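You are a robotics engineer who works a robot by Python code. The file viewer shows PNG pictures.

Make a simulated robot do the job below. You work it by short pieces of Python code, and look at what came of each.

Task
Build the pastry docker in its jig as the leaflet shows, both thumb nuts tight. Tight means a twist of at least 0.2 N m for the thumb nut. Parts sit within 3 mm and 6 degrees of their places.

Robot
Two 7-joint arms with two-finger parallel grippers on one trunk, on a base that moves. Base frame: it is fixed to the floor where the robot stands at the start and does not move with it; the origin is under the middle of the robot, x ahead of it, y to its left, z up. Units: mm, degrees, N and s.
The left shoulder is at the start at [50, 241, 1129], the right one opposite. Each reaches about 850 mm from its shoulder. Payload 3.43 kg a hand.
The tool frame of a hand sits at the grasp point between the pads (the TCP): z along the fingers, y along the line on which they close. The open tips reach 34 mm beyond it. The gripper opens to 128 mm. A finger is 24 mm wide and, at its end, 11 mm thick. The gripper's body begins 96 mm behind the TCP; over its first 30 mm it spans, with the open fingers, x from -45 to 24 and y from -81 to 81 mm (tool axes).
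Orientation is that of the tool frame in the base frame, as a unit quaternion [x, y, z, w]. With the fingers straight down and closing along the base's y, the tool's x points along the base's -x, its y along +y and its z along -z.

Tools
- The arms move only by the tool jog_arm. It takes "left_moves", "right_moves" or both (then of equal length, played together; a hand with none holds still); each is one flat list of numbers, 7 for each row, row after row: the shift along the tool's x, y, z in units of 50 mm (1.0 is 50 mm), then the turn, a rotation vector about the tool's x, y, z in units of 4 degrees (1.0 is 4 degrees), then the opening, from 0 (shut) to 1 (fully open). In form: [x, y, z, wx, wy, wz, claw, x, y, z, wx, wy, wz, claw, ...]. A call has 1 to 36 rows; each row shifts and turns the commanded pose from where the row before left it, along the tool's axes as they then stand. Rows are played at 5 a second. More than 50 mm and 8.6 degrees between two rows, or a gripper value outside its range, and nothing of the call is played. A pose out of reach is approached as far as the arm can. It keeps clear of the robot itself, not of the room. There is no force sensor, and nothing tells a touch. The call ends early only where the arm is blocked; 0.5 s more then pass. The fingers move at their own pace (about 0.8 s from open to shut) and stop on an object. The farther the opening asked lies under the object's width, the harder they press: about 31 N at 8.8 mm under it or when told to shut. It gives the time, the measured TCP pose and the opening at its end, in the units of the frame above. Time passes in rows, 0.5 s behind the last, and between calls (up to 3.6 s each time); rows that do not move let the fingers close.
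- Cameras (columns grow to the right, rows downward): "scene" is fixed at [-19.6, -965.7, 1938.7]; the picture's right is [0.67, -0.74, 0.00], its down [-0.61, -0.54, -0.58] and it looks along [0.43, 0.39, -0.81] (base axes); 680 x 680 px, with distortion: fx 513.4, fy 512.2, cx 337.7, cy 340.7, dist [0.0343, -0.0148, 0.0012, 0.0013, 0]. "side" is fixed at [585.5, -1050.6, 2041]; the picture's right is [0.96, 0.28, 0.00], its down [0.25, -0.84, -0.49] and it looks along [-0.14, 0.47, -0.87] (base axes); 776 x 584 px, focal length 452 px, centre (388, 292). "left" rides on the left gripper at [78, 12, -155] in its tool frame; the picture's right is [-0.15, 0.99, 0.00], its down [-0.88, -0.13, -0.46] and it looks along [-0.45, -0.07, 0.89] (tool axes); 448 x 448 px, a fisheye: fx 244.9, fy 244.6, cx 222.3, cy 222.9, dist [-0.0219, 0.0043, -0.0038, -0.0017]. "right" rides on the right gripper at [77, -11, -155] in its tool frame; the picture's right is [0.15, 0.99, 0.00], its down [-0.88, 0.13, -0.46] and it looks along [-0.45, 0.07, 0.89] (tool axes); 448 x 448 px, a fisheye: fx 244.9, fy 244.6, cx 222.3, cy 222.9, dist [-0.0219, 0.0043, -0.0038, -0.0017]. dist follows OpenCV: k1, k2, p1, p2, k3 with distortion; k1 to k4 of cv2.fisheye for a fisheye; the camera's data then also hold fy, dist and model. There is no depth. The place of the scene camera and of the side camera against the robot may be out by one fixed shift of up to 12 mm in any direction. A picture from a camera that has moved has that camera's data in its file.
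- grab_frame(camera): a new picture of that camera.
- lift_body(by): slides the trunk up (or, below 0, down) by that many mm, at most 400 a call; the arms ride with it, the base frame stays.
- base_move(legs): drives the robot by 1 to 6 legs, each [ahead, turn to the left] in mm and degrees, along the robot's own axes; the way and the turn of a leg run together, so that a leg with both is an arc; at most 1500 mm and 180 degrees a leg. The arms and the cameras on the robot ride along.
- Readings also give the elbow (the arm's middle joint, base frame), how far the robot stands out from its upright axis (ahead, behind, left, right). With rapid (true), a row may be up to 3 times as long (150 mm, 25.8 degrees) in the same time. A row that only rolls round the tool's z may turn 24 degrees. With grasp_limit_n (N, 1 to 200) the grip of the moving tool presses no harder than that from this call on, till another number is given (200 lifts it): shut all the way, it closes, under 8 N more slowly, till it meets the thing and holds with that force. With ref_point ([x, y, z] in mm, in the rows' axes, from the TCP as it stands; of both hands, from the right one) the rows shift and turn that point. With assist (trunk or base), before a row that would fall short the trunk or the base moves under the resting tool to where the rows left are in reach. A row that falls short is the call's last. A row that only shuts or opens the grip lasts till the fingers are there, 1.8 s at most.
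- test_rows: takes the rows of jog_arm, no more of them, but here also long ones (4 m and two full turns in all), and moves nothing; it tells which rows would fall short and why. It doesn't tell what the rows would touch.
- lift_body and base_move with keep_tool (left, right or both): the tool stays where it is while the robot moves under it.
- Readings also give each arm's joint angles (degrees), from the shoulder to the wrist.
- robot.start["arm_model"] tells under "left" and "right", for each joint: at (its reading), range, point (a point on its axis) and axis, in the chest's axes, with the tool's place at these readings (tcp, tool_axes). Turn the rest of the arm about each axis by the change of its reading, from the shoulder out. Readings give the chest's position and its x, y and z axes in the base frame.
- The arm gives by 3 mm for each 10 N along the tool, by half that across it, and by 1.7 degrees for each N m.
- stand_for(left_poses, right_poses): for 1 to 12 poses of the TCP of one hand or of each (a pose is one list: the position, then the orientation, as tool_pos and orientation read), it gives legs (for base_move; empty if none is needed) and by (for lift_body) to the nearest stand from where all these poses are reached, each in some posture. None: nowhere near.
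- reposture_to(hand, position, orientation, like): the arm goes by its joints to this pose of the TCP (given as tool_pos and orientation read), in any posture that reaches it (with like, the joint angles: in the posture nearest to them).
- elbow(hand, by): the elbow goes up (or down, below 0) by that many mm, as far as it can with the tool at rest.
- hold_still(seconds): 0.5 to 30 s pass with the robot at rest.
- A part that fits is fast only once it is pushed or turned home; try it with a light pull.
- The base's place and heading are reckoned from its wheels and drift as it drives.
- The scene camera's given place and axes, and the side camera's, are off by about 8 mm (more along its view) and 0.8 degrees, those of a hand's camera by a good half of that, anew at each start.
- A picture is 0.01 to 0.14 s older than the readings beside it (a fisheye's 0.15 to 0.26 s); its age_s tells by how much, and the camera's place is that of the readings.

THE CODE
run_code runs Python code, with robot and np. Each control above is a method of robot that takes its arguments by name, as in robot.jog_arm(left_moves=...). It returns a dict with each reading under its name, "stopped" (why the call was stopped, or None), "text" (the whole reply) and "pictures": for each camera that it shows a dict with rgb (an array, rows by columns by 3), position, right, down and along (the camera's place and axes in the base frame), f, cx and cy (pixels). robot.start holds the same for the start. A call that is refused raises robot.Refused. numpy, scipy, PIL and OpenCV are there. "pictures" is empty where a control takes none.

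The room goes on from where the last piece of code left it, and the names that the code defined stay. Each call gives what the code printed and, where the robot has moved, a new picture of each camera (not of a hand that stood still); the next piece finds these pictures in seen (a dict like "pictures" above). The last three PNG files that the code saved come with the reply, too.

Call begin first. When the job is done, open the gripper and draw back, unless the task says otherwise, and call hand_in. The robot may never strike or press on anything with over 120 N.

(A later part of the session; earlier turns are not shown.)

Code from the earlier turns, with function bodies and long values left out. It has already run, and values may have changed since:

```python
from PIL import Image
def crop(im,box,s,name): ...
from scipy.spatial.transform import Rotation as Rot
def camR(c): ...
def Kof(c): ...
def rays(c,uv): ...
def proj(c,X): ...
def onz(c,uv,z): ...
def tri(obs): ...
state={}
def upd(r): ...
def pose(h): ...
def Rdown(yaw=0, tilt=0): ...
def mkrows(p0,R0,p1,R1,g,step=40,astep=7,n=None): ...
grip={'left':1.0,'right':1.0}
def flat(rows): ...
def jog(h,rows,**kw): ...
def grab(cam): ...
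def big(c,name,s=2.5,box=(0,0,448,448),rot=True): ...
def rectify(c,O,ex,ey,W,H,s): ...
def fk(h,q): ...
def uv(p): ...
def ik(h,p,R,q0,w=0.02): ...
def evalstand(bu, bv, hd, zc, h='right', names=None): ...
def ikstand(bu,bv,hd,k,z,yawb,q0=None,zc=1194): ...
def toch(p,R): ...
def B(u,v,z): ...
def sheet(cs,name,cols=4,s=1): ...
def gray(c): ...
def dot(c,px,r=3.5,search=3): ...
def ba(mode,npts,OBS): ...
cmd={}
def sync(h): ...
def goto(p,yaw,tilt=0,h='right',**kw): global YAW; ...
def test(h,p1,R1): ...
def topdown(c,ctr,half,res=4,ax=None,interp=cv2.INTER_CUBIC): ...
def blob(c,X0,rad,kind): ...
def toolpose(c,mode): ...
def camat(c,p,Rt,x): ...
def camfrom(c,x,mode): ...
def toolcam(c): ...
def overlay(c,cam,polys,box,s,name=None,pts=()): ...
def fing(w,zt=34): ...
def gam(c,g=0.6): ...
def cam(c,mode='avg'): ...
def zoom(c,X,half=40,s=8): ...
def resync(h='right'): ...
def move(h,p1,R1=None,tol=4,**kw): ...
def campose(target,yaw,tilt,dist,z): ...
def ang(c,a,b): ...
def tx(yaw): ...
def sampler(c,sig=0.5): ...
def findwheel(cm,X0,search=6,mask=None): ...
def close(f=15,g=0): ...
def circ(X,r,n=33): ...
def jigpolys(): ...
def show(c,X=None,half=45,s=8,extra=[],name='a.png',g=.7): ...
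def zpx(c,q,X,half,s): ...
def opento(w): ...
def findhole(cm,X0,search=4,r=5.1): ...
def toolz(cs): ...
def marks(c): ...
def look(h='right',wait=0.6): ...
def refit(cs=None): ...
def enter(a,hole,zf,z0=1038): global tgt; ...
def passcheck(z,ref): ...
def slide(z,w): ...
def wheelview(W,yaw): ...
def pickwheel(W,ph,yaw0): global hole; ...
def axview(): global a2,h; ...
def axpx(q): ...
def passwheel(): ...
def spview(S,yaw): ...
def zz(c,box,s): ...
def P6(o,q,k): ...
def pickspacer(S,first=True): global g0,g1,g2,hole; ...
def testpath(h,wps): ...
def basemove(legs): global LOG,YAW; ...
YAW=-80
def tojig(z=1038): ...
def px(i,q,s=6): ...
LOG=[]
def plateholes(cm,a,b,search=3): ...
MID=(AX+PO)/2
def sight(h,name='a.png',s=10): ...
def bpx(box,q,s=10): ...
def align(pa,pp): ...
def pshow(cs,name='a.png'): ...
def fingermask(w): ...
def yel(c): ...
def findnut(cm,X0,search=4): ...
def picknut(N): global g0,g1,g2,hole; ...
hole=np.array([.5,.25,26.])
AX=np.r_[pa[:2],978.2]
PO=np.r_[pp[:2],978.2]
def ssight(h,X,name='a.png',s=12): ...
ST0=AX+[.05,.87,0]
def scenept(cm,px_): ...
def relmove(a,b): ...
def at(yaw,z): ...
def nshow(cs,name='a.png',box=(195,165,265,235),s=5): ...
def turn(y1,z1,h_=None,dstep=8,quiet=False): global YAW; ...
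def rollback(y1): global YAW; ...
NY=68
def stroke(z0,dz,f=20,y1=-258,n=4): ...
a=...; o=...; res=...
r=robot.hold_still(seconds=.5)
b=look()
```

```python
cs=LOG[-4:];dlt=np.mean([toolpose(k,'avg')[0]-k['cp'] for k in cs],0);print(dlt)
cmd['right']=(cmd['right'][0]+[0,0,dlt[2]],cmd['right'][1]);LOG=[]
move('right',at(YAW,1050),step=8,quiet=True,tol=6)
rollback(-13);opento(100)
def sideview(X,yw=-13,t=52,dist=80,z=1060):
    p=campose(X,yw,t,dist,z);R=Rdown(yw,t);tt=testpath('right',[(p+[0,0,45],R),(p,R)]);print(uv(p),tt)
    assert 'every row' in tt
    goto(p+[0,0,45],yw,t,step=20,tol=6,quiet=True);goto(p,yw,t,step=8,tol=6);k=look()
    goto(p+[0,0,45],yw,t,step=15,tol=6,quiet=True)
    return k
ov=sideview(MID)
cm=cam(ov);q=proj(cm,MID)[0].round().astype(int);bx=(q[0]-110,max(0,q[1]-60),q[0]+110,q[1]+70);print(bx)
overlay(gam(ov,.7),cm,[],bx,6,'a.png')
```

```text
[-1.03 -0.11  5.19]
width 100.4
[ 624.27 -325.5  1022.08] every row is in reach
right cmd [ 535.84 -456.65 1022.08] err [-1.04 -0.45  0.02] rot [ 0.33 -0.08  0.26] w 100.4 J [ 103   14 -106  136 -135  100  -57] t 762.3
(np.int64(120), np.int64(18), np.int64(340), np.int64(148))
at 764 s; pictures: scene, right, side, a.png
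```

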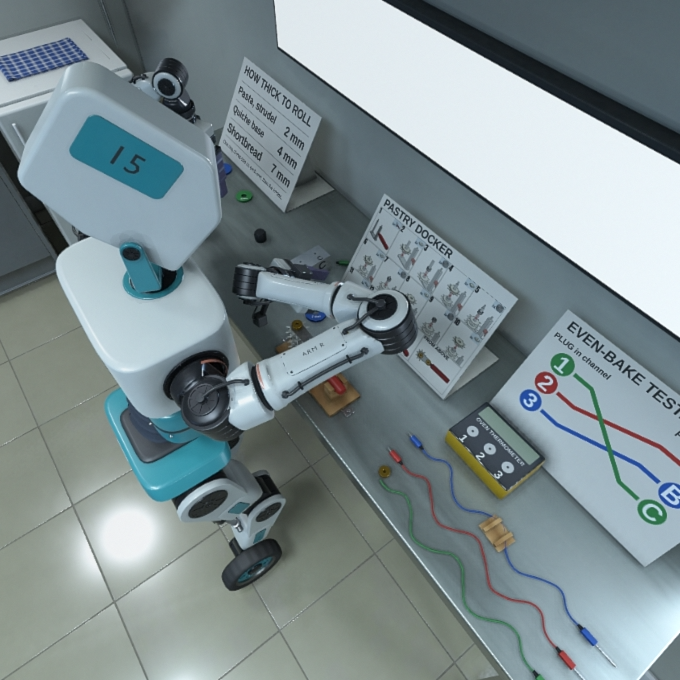

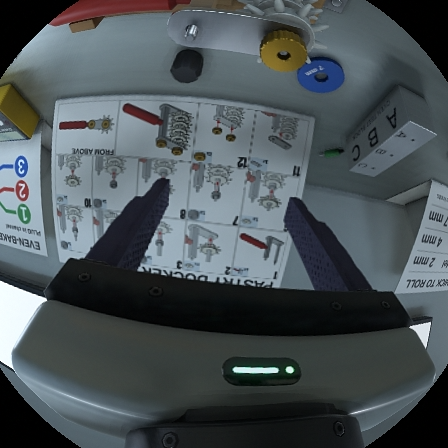

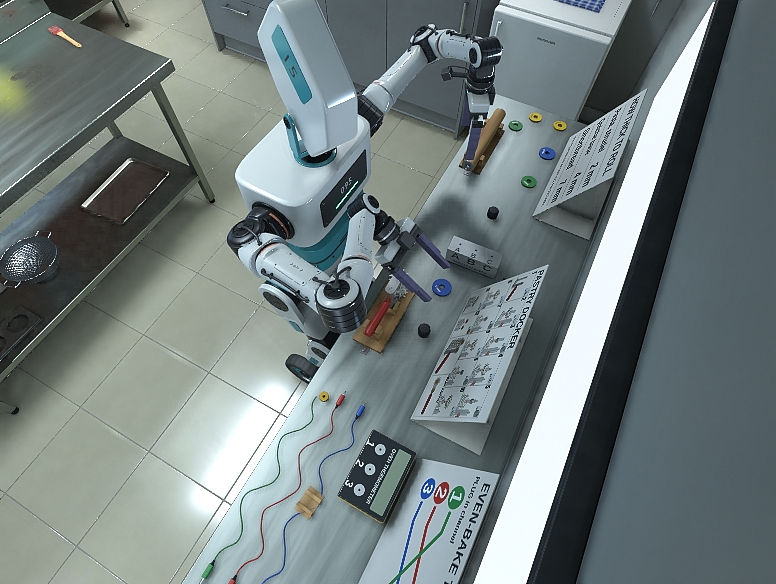

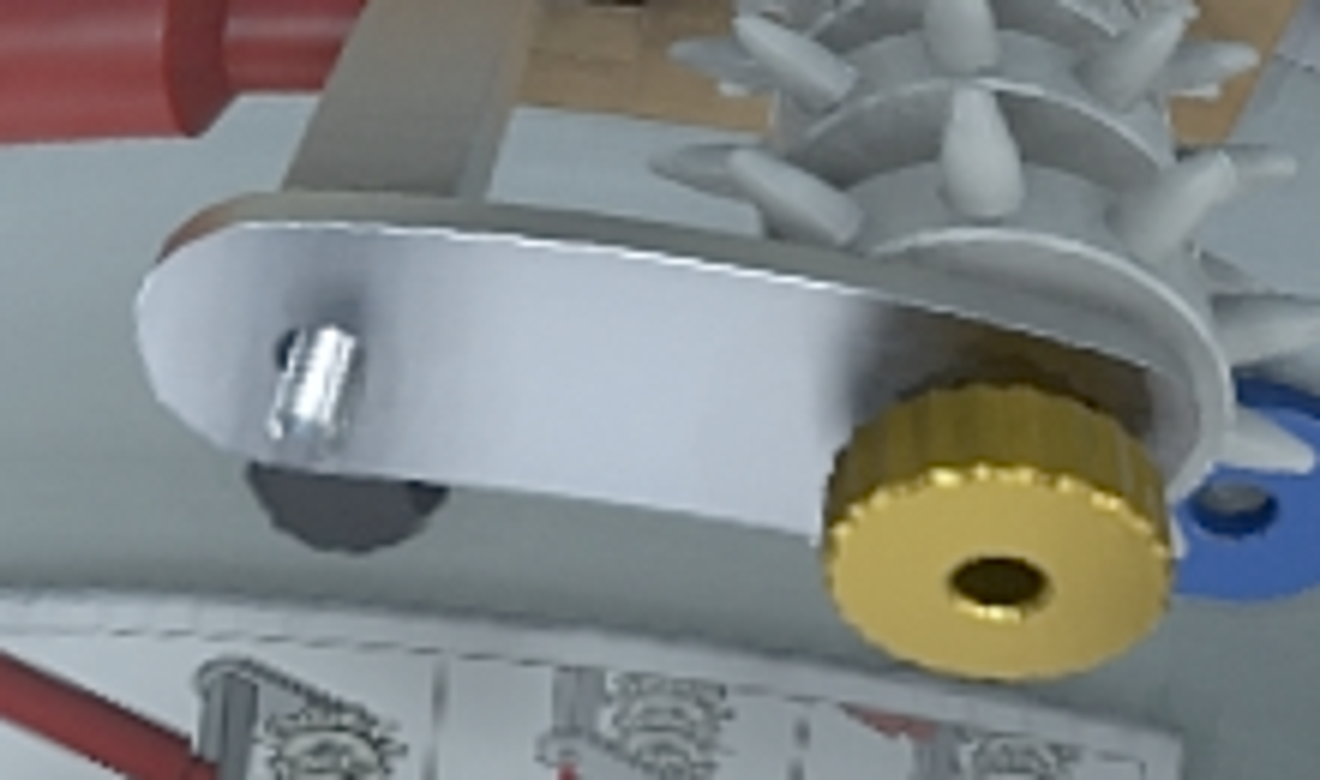

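```python
k=look()
print(state['right_tool_pos'] if 'right_tool_pos' in state else state.keys())
def zoom(k,X,half=30,s=12,g=.7,polys=[],mode='avg',pts=()):
    cm=cam(k,mode);q=proj(cm,np.array([X]))[0];x0=int(max(0,min(448-2*half,q[0]-half)));y0=int(max(0,min(448-2*half,q[1]-half)))
    return overlay(gam(k,g),cm,polys,(x0,y0,x0+2*half,y0+2*half),s,pts=pts),(x0,y0)
Image.fromarray(np.hstack([gam(ov,.7)['rgb'],gam(k,.7)['rgb']])).resize((1792,896),Image.BICUBIC).save('a.png')
```

```text
[534.0, -457.7, 1066.9]
at 765 s; pictures: scene, side, a.png
```

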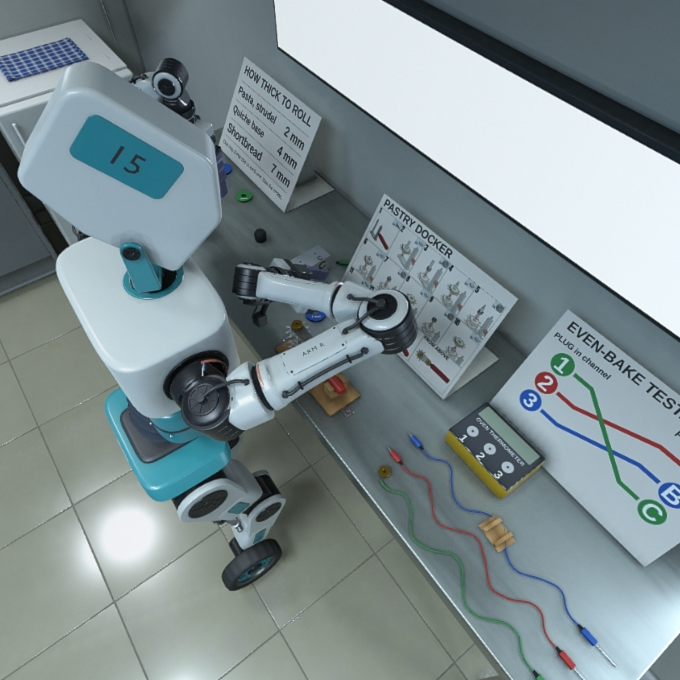

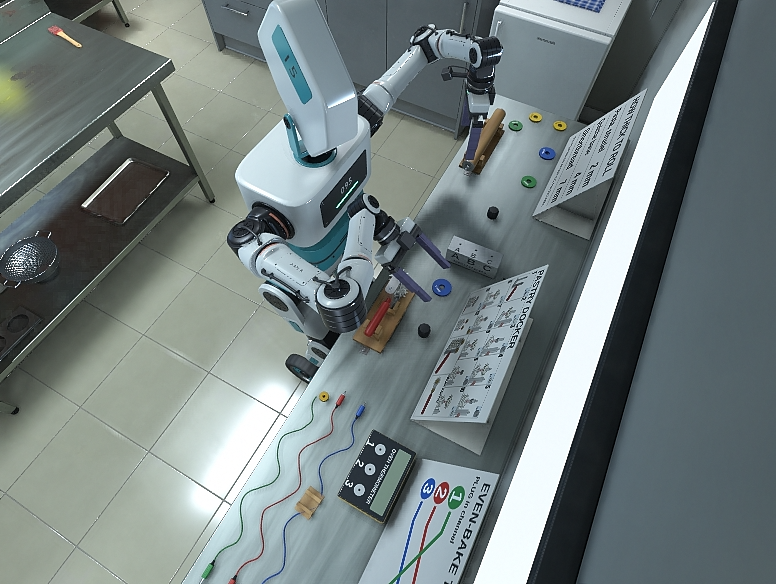

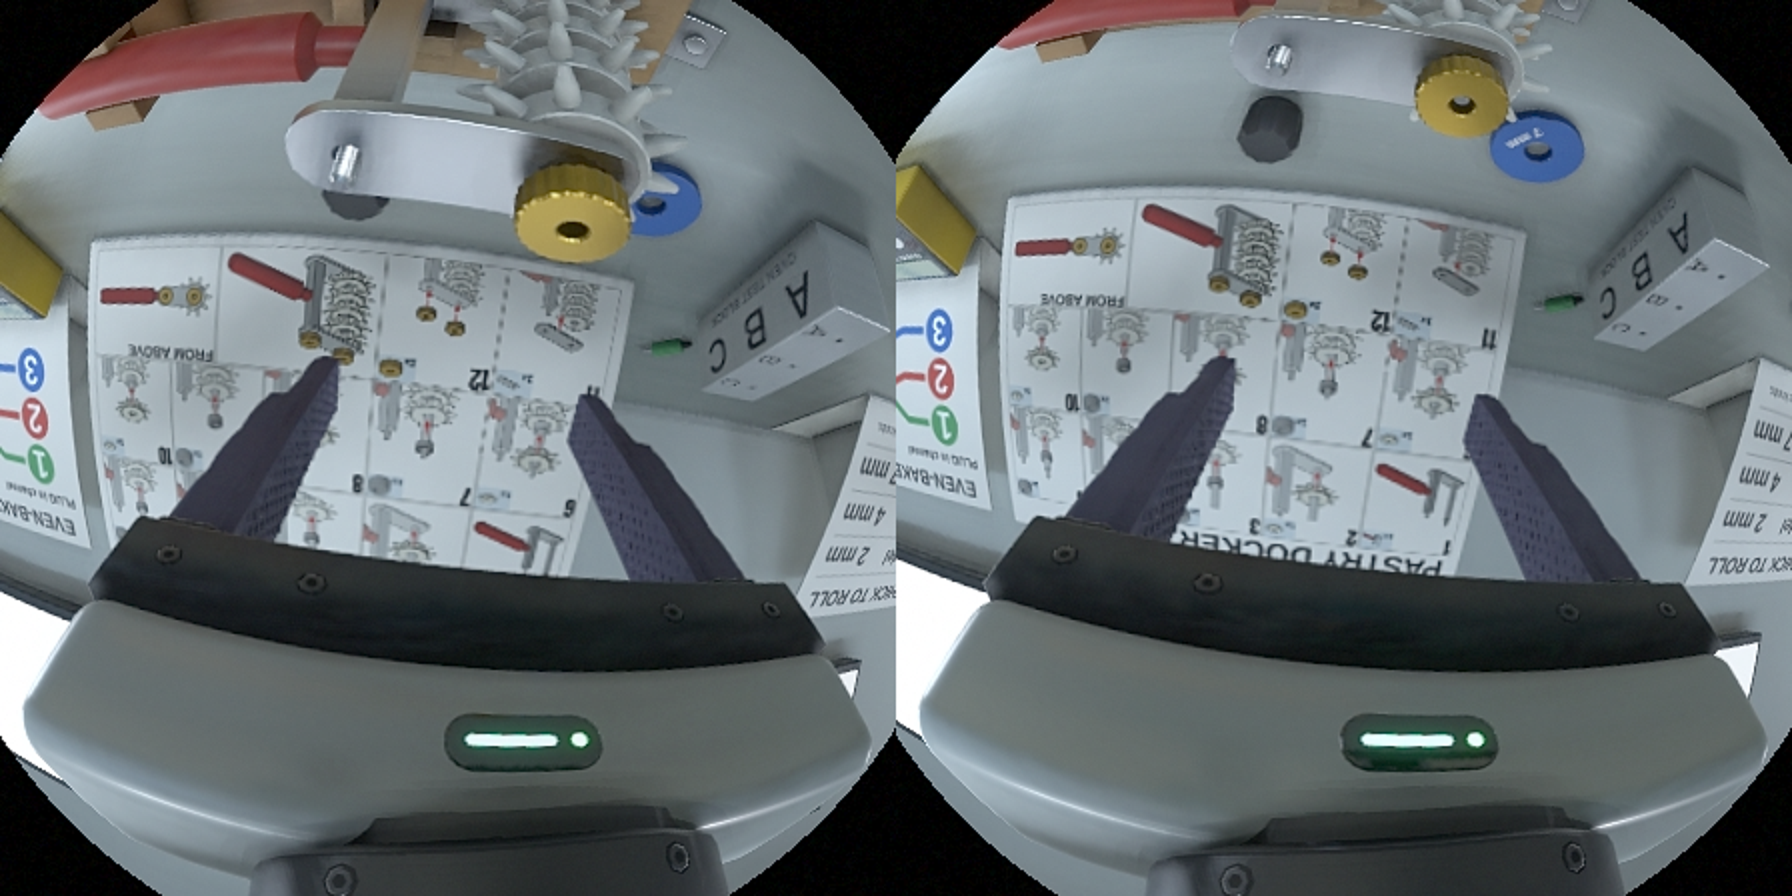

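```python
k1=k
Is=[]
for kk in (ov,k1):
    I,o=zoom(kk,AX+[0,0,10],half=42,s=10);print(o)
    I2,o2=zoom(kk,PO+[0,0,10],half=42,s=10);print(o2)
    Is.append(np.hstack([np.array(I),np.array(I2)]))
Image.fromarray(np.vstack(Is)).save('a.png')
print(cam(ov)['position'],cam(k1)['position'])
```

```text
(242, 62)
(128, 45)
(239, 4)
(148, 0)
[ 366.17 -436.83 1059.9 ] [ 365.2  -436.58 1104.92]
at 765 s; pictures: a.png
```

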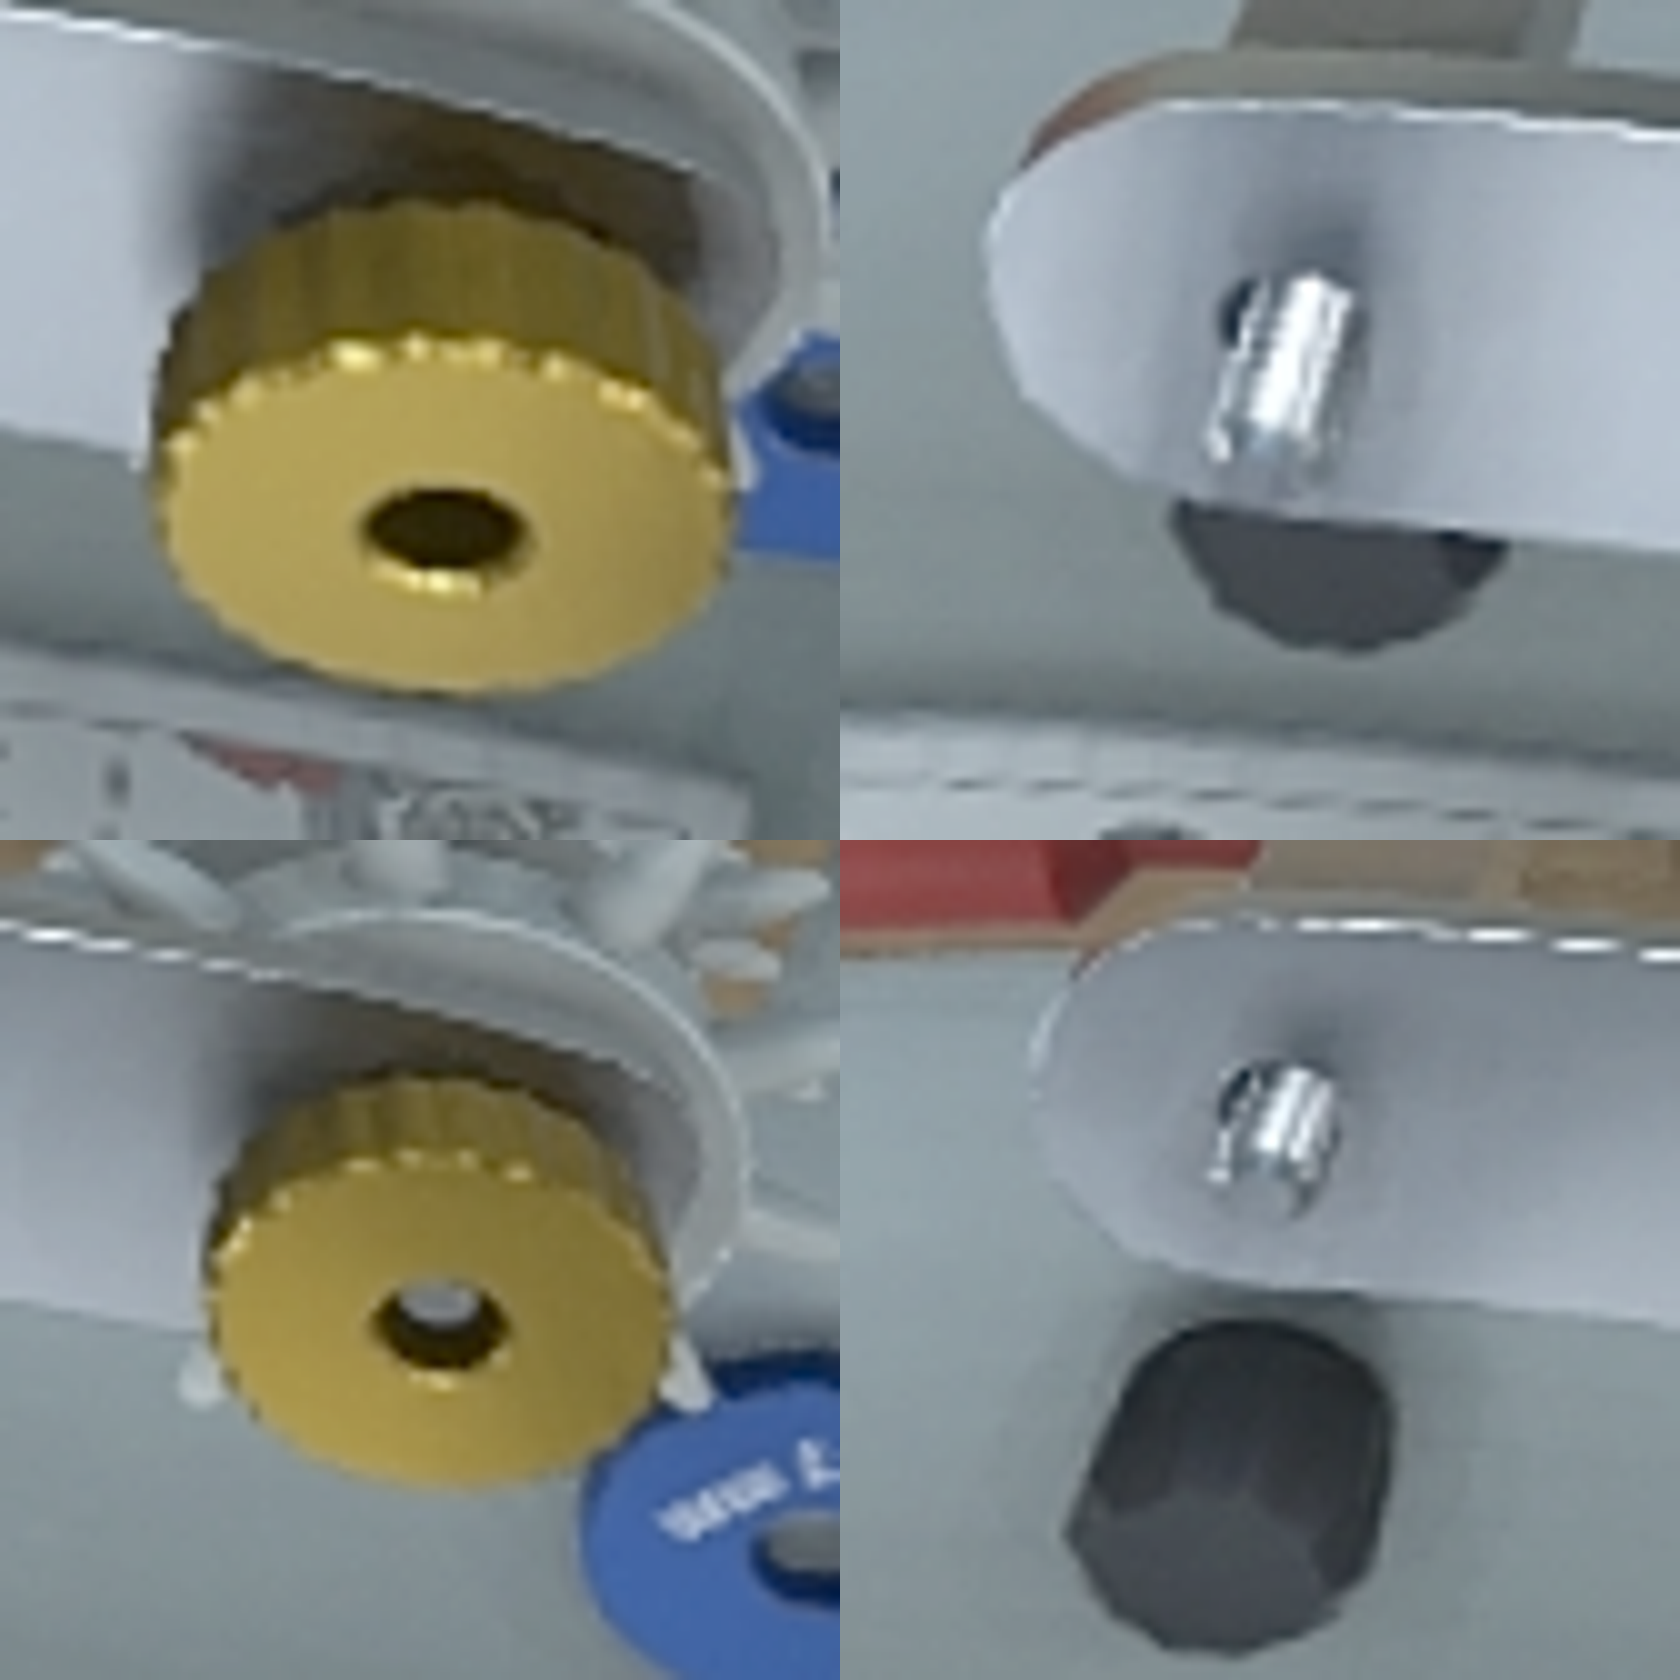

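```python
def P_(o,x,y): return np.array([o[0]+x/10-.5,o[1]+y/10-.5])
obs={'nuttop':(P_((242,62),446,530),P_((239,4),442,1328-840)),
'pbase':(P_((128,45),1292-840,322),P_((148,0),1280-840,1112-840)),
'ptip':(P_((128,45),1262-840,462),P_((148,0),1264-840,1188-840))}
for mode in ('avg','cmd'):
  for n,(a,b) in obs.items():
    X,e=tri([(cam(ov,mode),a),(cam(k1,mode),b)]);print(mode,n,X,e)
    A=AX if n=='nuttop' else PO
    for kk,q in ((ov,a),(k1,b)):
        cm=cam(kk,mode);d=rays(cm,q)[0];o=cm['position'];t=((A-o)[:2]@d[:2])/(d[:2]@d[:2]);print('   on axis',o+d*t)
Is=[]
for kk in (ov,k1):
    pl=[(circ(AX+[0,0,z-978.2],12.6),c) for z,c in((981.5,'blue'),(986.6,'red'),(996,'green'))]
    I,o=zoom(kk,AX+[0,0,10],half=42,s=10,polys=pl)
    pl=[(circ(PO+[0,0,z-978.2],3),c) for z,c in((981.5,'blue'),(990,'red'))]
    I2,o2=zoom(kk,PO+[0,0,10],half=42,s=10,polys=pl)
    Is.append(np.hstack([np.array(I),np.array(I2)]))
Image.fromarray(np.vstack(Is)).save('a.png')
```

```text
avg nuttop [ 449.86 -427.95  995.23] [0.03 0.03]
   on axis [ 451.2  -427.78  994.2 ]
   on axis [ 451.21 -427.85  993.5 ]
avg pbase [ 439.58 -477.28  982.06] [0.05 0.05]
   on axis [ 440.03 -477.47  981.6 ]
   on axis [ 439.99 -477.57  981.34]
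avg ptip [ 438.99 -476.18  991.57] [0.01 0.01]
   on axis [ 440.35 -476.9   990.3 ]
   on axis [ 440.34 -476.91  989.49]
cmd nuttop [ 453.22 -426.79  994.01] [0.29 0.29]
   on axis [ 451.1  -426.71  995.62]
   on axis [ 451.16 -427.27  996.73]
cmd pbase [ 443.25 -477.27  979.94] [0.04 0.04]
   on axis [ 440.91 -475.9   982.44]
   on axis [ 440.87 -475.98  983.85]
cmd ptip [ 442.51 -476.    989.88] [0. 0.]
   on axis [ 441.24 -475.3   991.08]
   on axis [ 441.24 -475.3   991.84]
at 765 s; pictures: a.png
```

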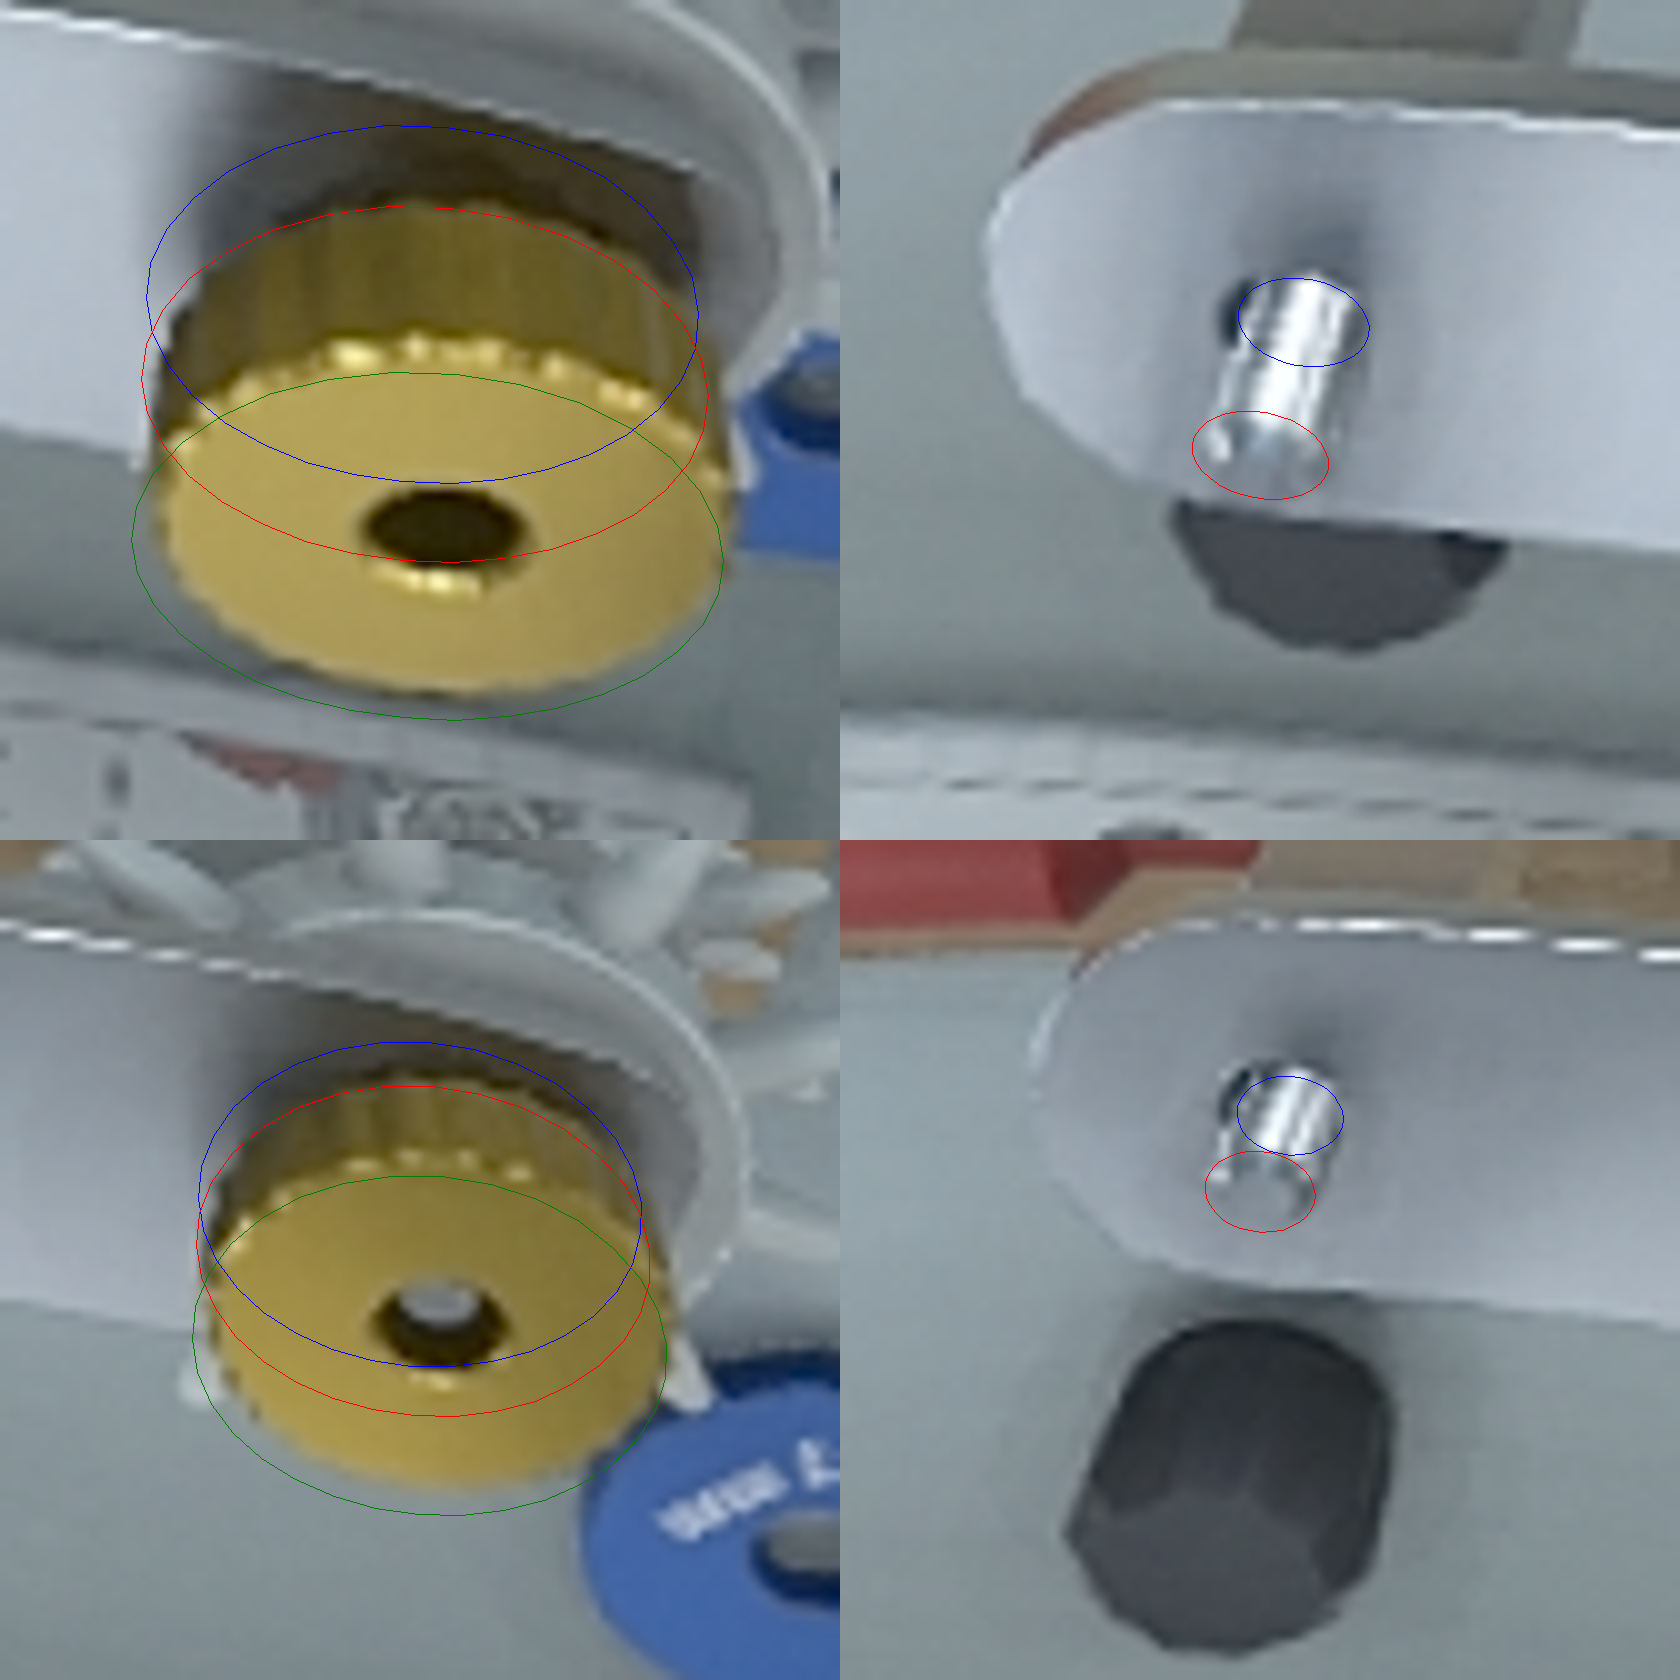

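```python
ov0=ov;ovp=(ov['cp'].copy(),ov['cR'].copy())
print(testpath('right',[(np.r_[ST0[:2],1066],Rdown(-13)),(np.r_[ST0[:2],1060],Rdown(68))]))
goto(np.r_[ST0[:2],1066],-13,0,step=20,tol=6,g=40/128)
goto(np.r_[ST0[:2],1050],-112,0,step=20,tol=6)
move('right',np.r_[ST0[:2],1034],step=6);a1=look()
rollback(68);a2=look()
for a in (a1,a2):
    print(toolpose(a,'avg')[0],findnut(toolcam(a),np.array([0,0,1034-994.5]),4),findnut(cam(a,'cmd'),np.r_[ST0[:2],994.5],4))
nshow([a1,a2],box=(185,150,275,240),s=7)
```

```text
every row is in reach
right cmd [ 451.33 -427.68 1066.  ] err [-0.63  0.88 -0.3 ] rot [0.24 0.09 0.37] w 46.2 J [101  20 -80 116 -74  98 -83] t 766.6
right cmd [ 451.33 -427.68 1050.  ] err [-2.03 -0.32 -1.3 ] rot [-0.13  0.19  0.24] w 40.3 J [109  20 -90 116 -71  88  14] t 770.2
right cmd [ 451.33 -427.68 1034.  ] err [-1.83 -0.92 -0.2 ] rot [-0.13  0.19  0.49] w 40.3 J [107  20 -92 117 -74  87  14] t 771.1
[ 448.68 -428.16 1033.97] (array([ 0.03,  0.67, 39.5 ]), np.float64(12.198411283723681)) (array([ 451.97, -427.92,  994.5 ]), np.float64(12.198101070642702))
[ 449.89 -428.06 1033.88] (array([-0.66,  0.38, 39.5 ]), np.float64(12.418337873098869)) (array([ 451.23, -426.93,  994.5 ]), np.float64(12.41846476333518))
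at 774 s; pictures: scene, right, side, a.png
```

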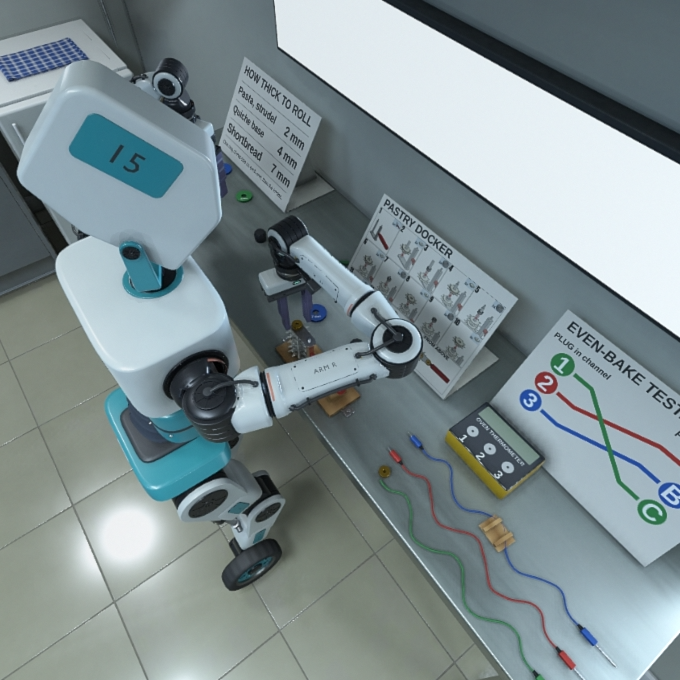

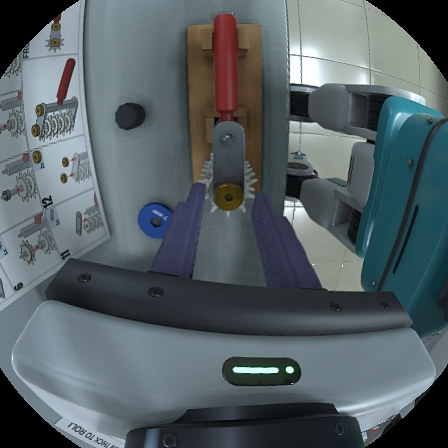

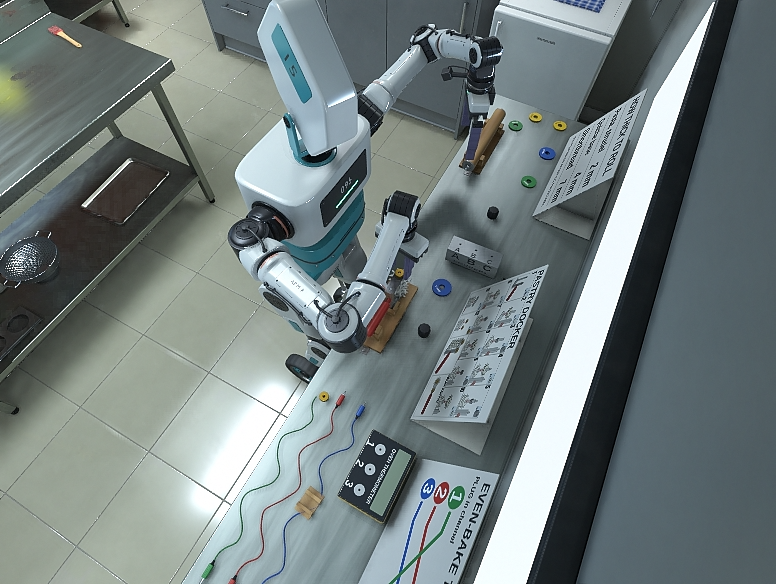

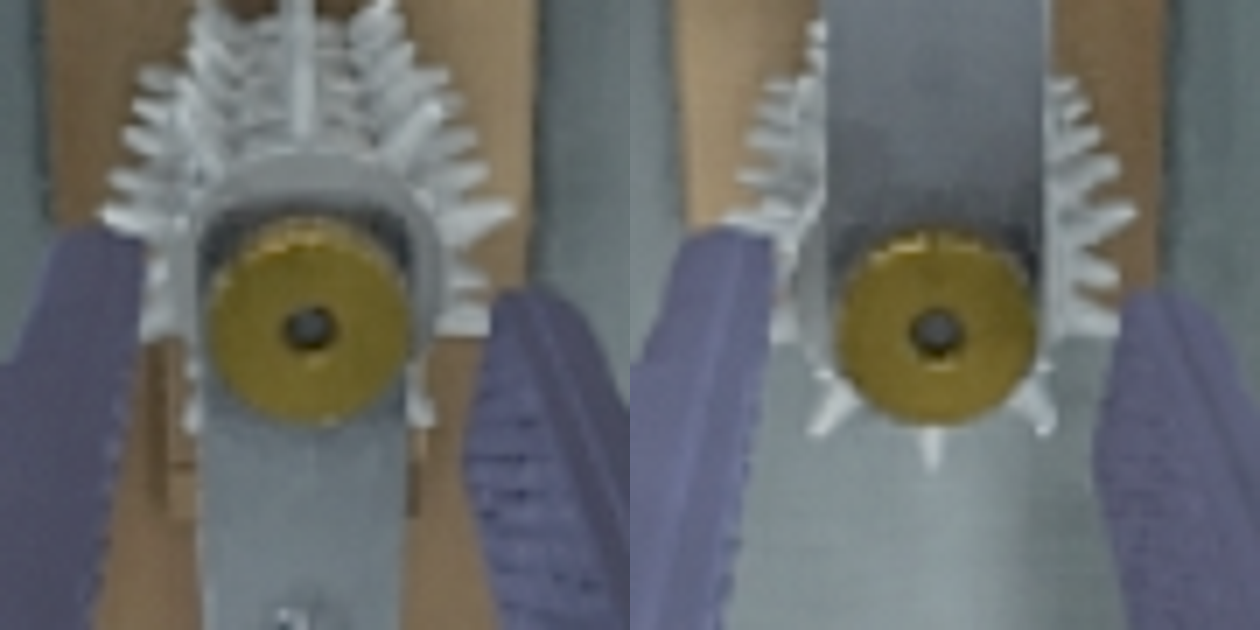

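```python
def zmove(dz): 
    p=cmd['right'][0].copy();p[2]+=dz;move('right',p,quiet=True,step=5,tol=6)
def roll(y1,step=10):
    global YAW
    n=int(np.ceil(abs(y1-YAW)/step));a=-(y1-YAW)/n
    r=jog('right',[[0,0,0,0,0,a/4,grip['right']]]*n);cmd['right']=(cmd['right'][0],Rdown(y1));YAW=y1
    p,R=pose('right');e=Rot.from_matrix(R@cmd['right'][1].T).as_rotvec(degrees=True)
    if r['stopped'] or np.linalg.norm(e)>3: print(r['text'][-900:]);raise RuntimeError('halt %s'%e)
def rep(k,n=''):
    p,R=toolpose(k,'avg');print(n,'yaw',YAW,'cmd z',round(k['cp'][2],2),'d',p-k['cp'],'rot',Rot.from_matrix(R@k['cR'].T).as_rotvec(degrees=True),'w',k['w'],'nut',findnut(toolcam(k),np.array([-.4,.4,26.]),3)[0][:2])
move('right',np.r_[ST0[:2],1021],step=4,quiet=True);opento(37)
s0=look();rep(s0,'open')
close(20);s1=look();rep(s1,'closed');print(relmove(s0,s1))
zmove(-1.5);s2=look();rep(s2,'pressed');print(relmove(s1,s2))
S=[s0,s1,s2]
for y in (-13,-95,-177,-258):
    roll(y);k=look();rep(k);S.append(k)
opento(37);s7=look();rep(s7,'released');print(relmove(S[-1],s7));S.append(s7)
nshow(S)
```

```text
width 37.3
open yaw 68 cmd z 1021.0 d [-1.01  0.96 -0.51] rot [ 0.26 -0.02  0.45] w 37.3 nut [0.04 0.05]
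width 24.3
closed yaw 68 cmd z 1021.0 d [-0.81  0.91 -0.52] rot [0.26 0.01 0.45] w 24.3 nut [0.11 0.36]
(array([ 0.11, -0.05, -0.05, -0.  ,  0.02, -0.01]), 188, 0.01)
pressed yaw 68 cmd z 1019.5 d [-0.73  0.91  0.98] rot [0.26 0.02 0.44] w 24.3 nut [0.12 0.35]
(array([ 0.01,  0.01,  1.45,  0.01,  0.01, -0.01]), 191, 0.01)
 yaw -13 cmd z 1019.5 d [-2.01  0.2   0.47] rot [ 0.04 -0.19  0.14] w 24.3 nut [0.04 0.47]
 yaw -95 cmd z 1019.5 d [-1.95  0.09  0.63] rot [ 0.09 -0.01  0.1 ] w 24.3 nut [0.12 0.55]
 yaw -177 cmd z 1019.5 d [-1.48  1.09 -0.56] rot [ 0.05 -0.13  0.1 ] w 24.3 nut [-0.07  0.51]
 yaw -258 cmd z 1019.5 d [-1.58 -0.73  0.6 ] rot [-0.06 -0.08  0.3 ] w 23.0 nut [0.12 0.3 ]
width 37.0
released yaw -258 cmd z 1019.5 d [-1.58 -0.79  0.65] rot [-0.06 -0.08  0.3 ] w 37.0 nut [ 0.14 -0.19]
(array([-0.11, -0.13,  0.04,  0.01,  0.03,  0.02]), 121, 0.02)
at 794 s; pictures: scene, right, side, a.png
```

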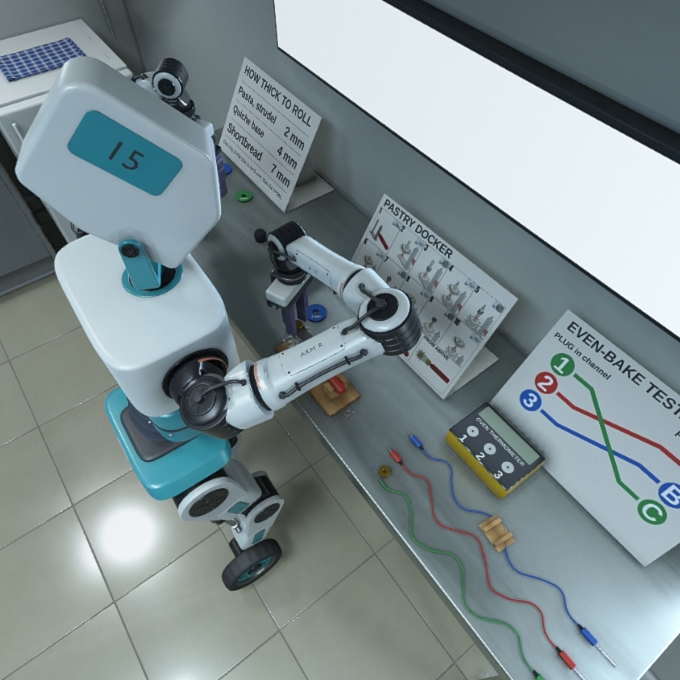

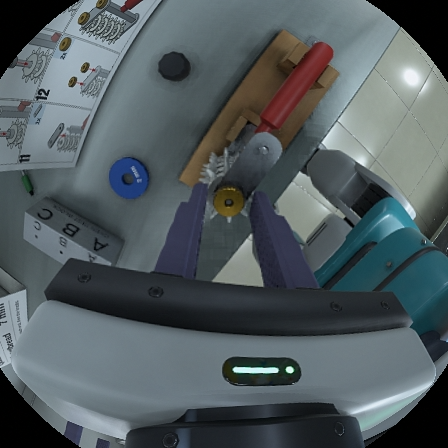

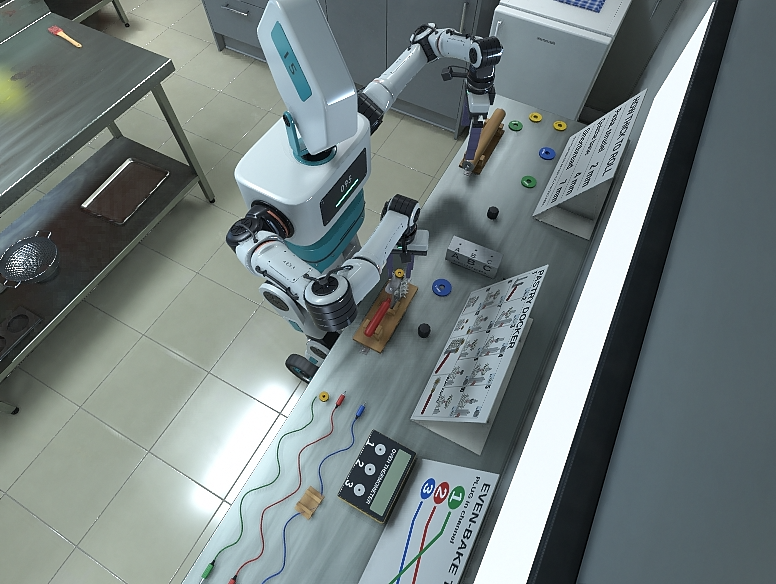

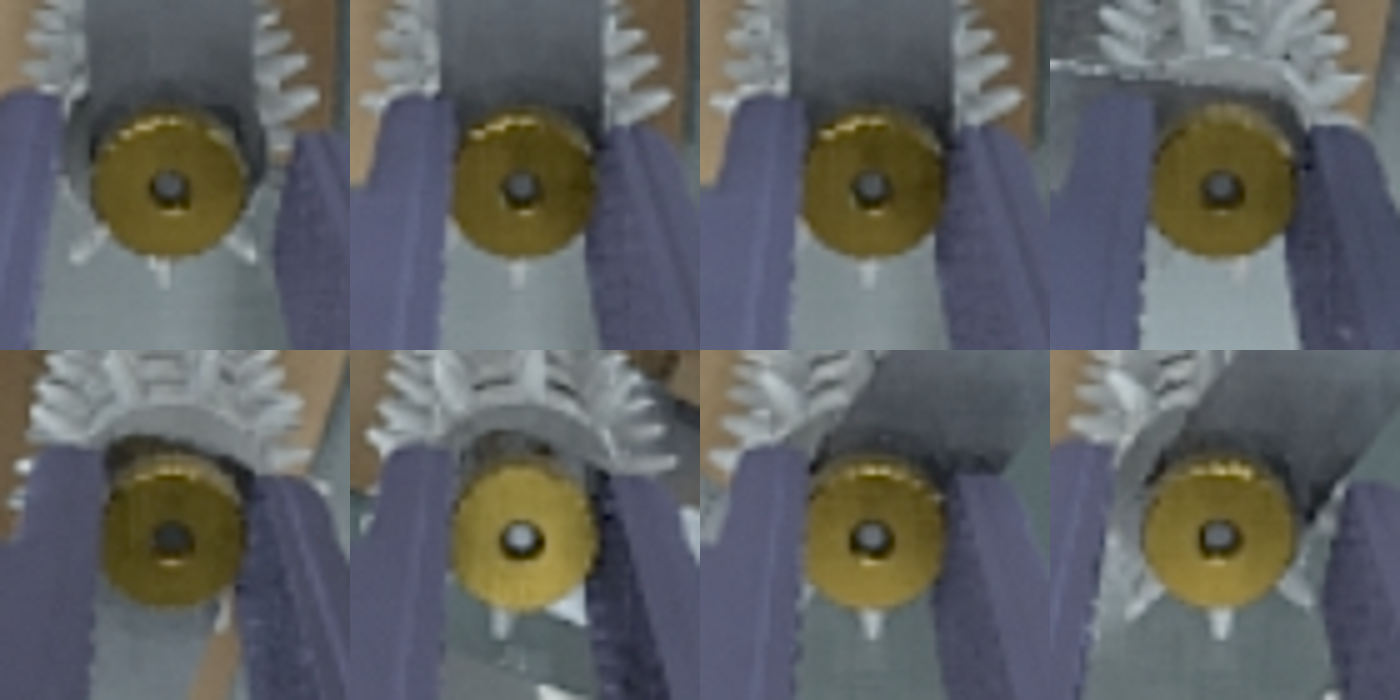

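```python
rollback(68);t0=look();rep(t0,'back');print(relmove(s0,t0))
for i,k in enumerate(LOG[-62:]):
    p,R=toolpose(k,'avg');e=Rot.from_matrix(R@k['cR'].T).as_rotvec(degrees=True)
    yw=np.degrees(np.arctan2(-k['cR'][1,0],-k['cR'][0,0]))
    print(i,'yaw %.0f cmdz %.2f act %.2f w %.1f ez %.2f'%(yw,k['cp'][2],p[2],k['w'],e[2]))
nshow([s0,t0],box=(205,175,255,225),s=14)
```

```text
back yaw 68 cmd z 1019.5 d [-1.38 -0.61 -0.01] rot [-0.03 -0.3   0.12] w 37.0 nut [-0.06 -0.32]
(array([ 0.01, -0.32,  0.33, -0.27, -0.22, -0.28]), 188, 0.05)
0 yaw -13 cmdz 1022.08 act 1021.95 w 100.4 ez 0.31
1 yaw -13 cmdz 1067.08 act 1067.15 w 100.4 ez 0.24
2 yaw -112 cmdz 1034.00 act 1033.97 w 40.3 ez 0.51
3 yaw 68 cmdz 1034.00 act 1033.88 w 40.3 ez -0.05
4 yaw 68 cmdz 1021.00 act 1020.49 w 37.3 ez 0.45
5 yaw 68 cmdz 1021.00 act 1020.48 w 24.3 ez 0.45
6 yaw 68 cmdz 1019.50 act 1020.48 w 24.3 ez 0.44
7 yaw -13 cmdz 1019.50 act 1019.97 w 24.3 ez 0.14
8 yaw -95 cmdz 1019.50 act 1020.13 w 24.3 ez 0.10
9 yaw -177 cmdz 1019.50 act 1018.94 w 24.3 ez 0.10
10 yaw 102 cmdz 1019.50 act 1020.10 w 23.0 ez 0.30
11 yaw 102 cmdz 1019.50 act 1020.15 w 37.0 ez 0.30
12 yaw 68 cmdz 1019.50 act 1019.49 w 37.0 ez 0.12
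at 798 s; pictures: scene, right, side, a.png
```

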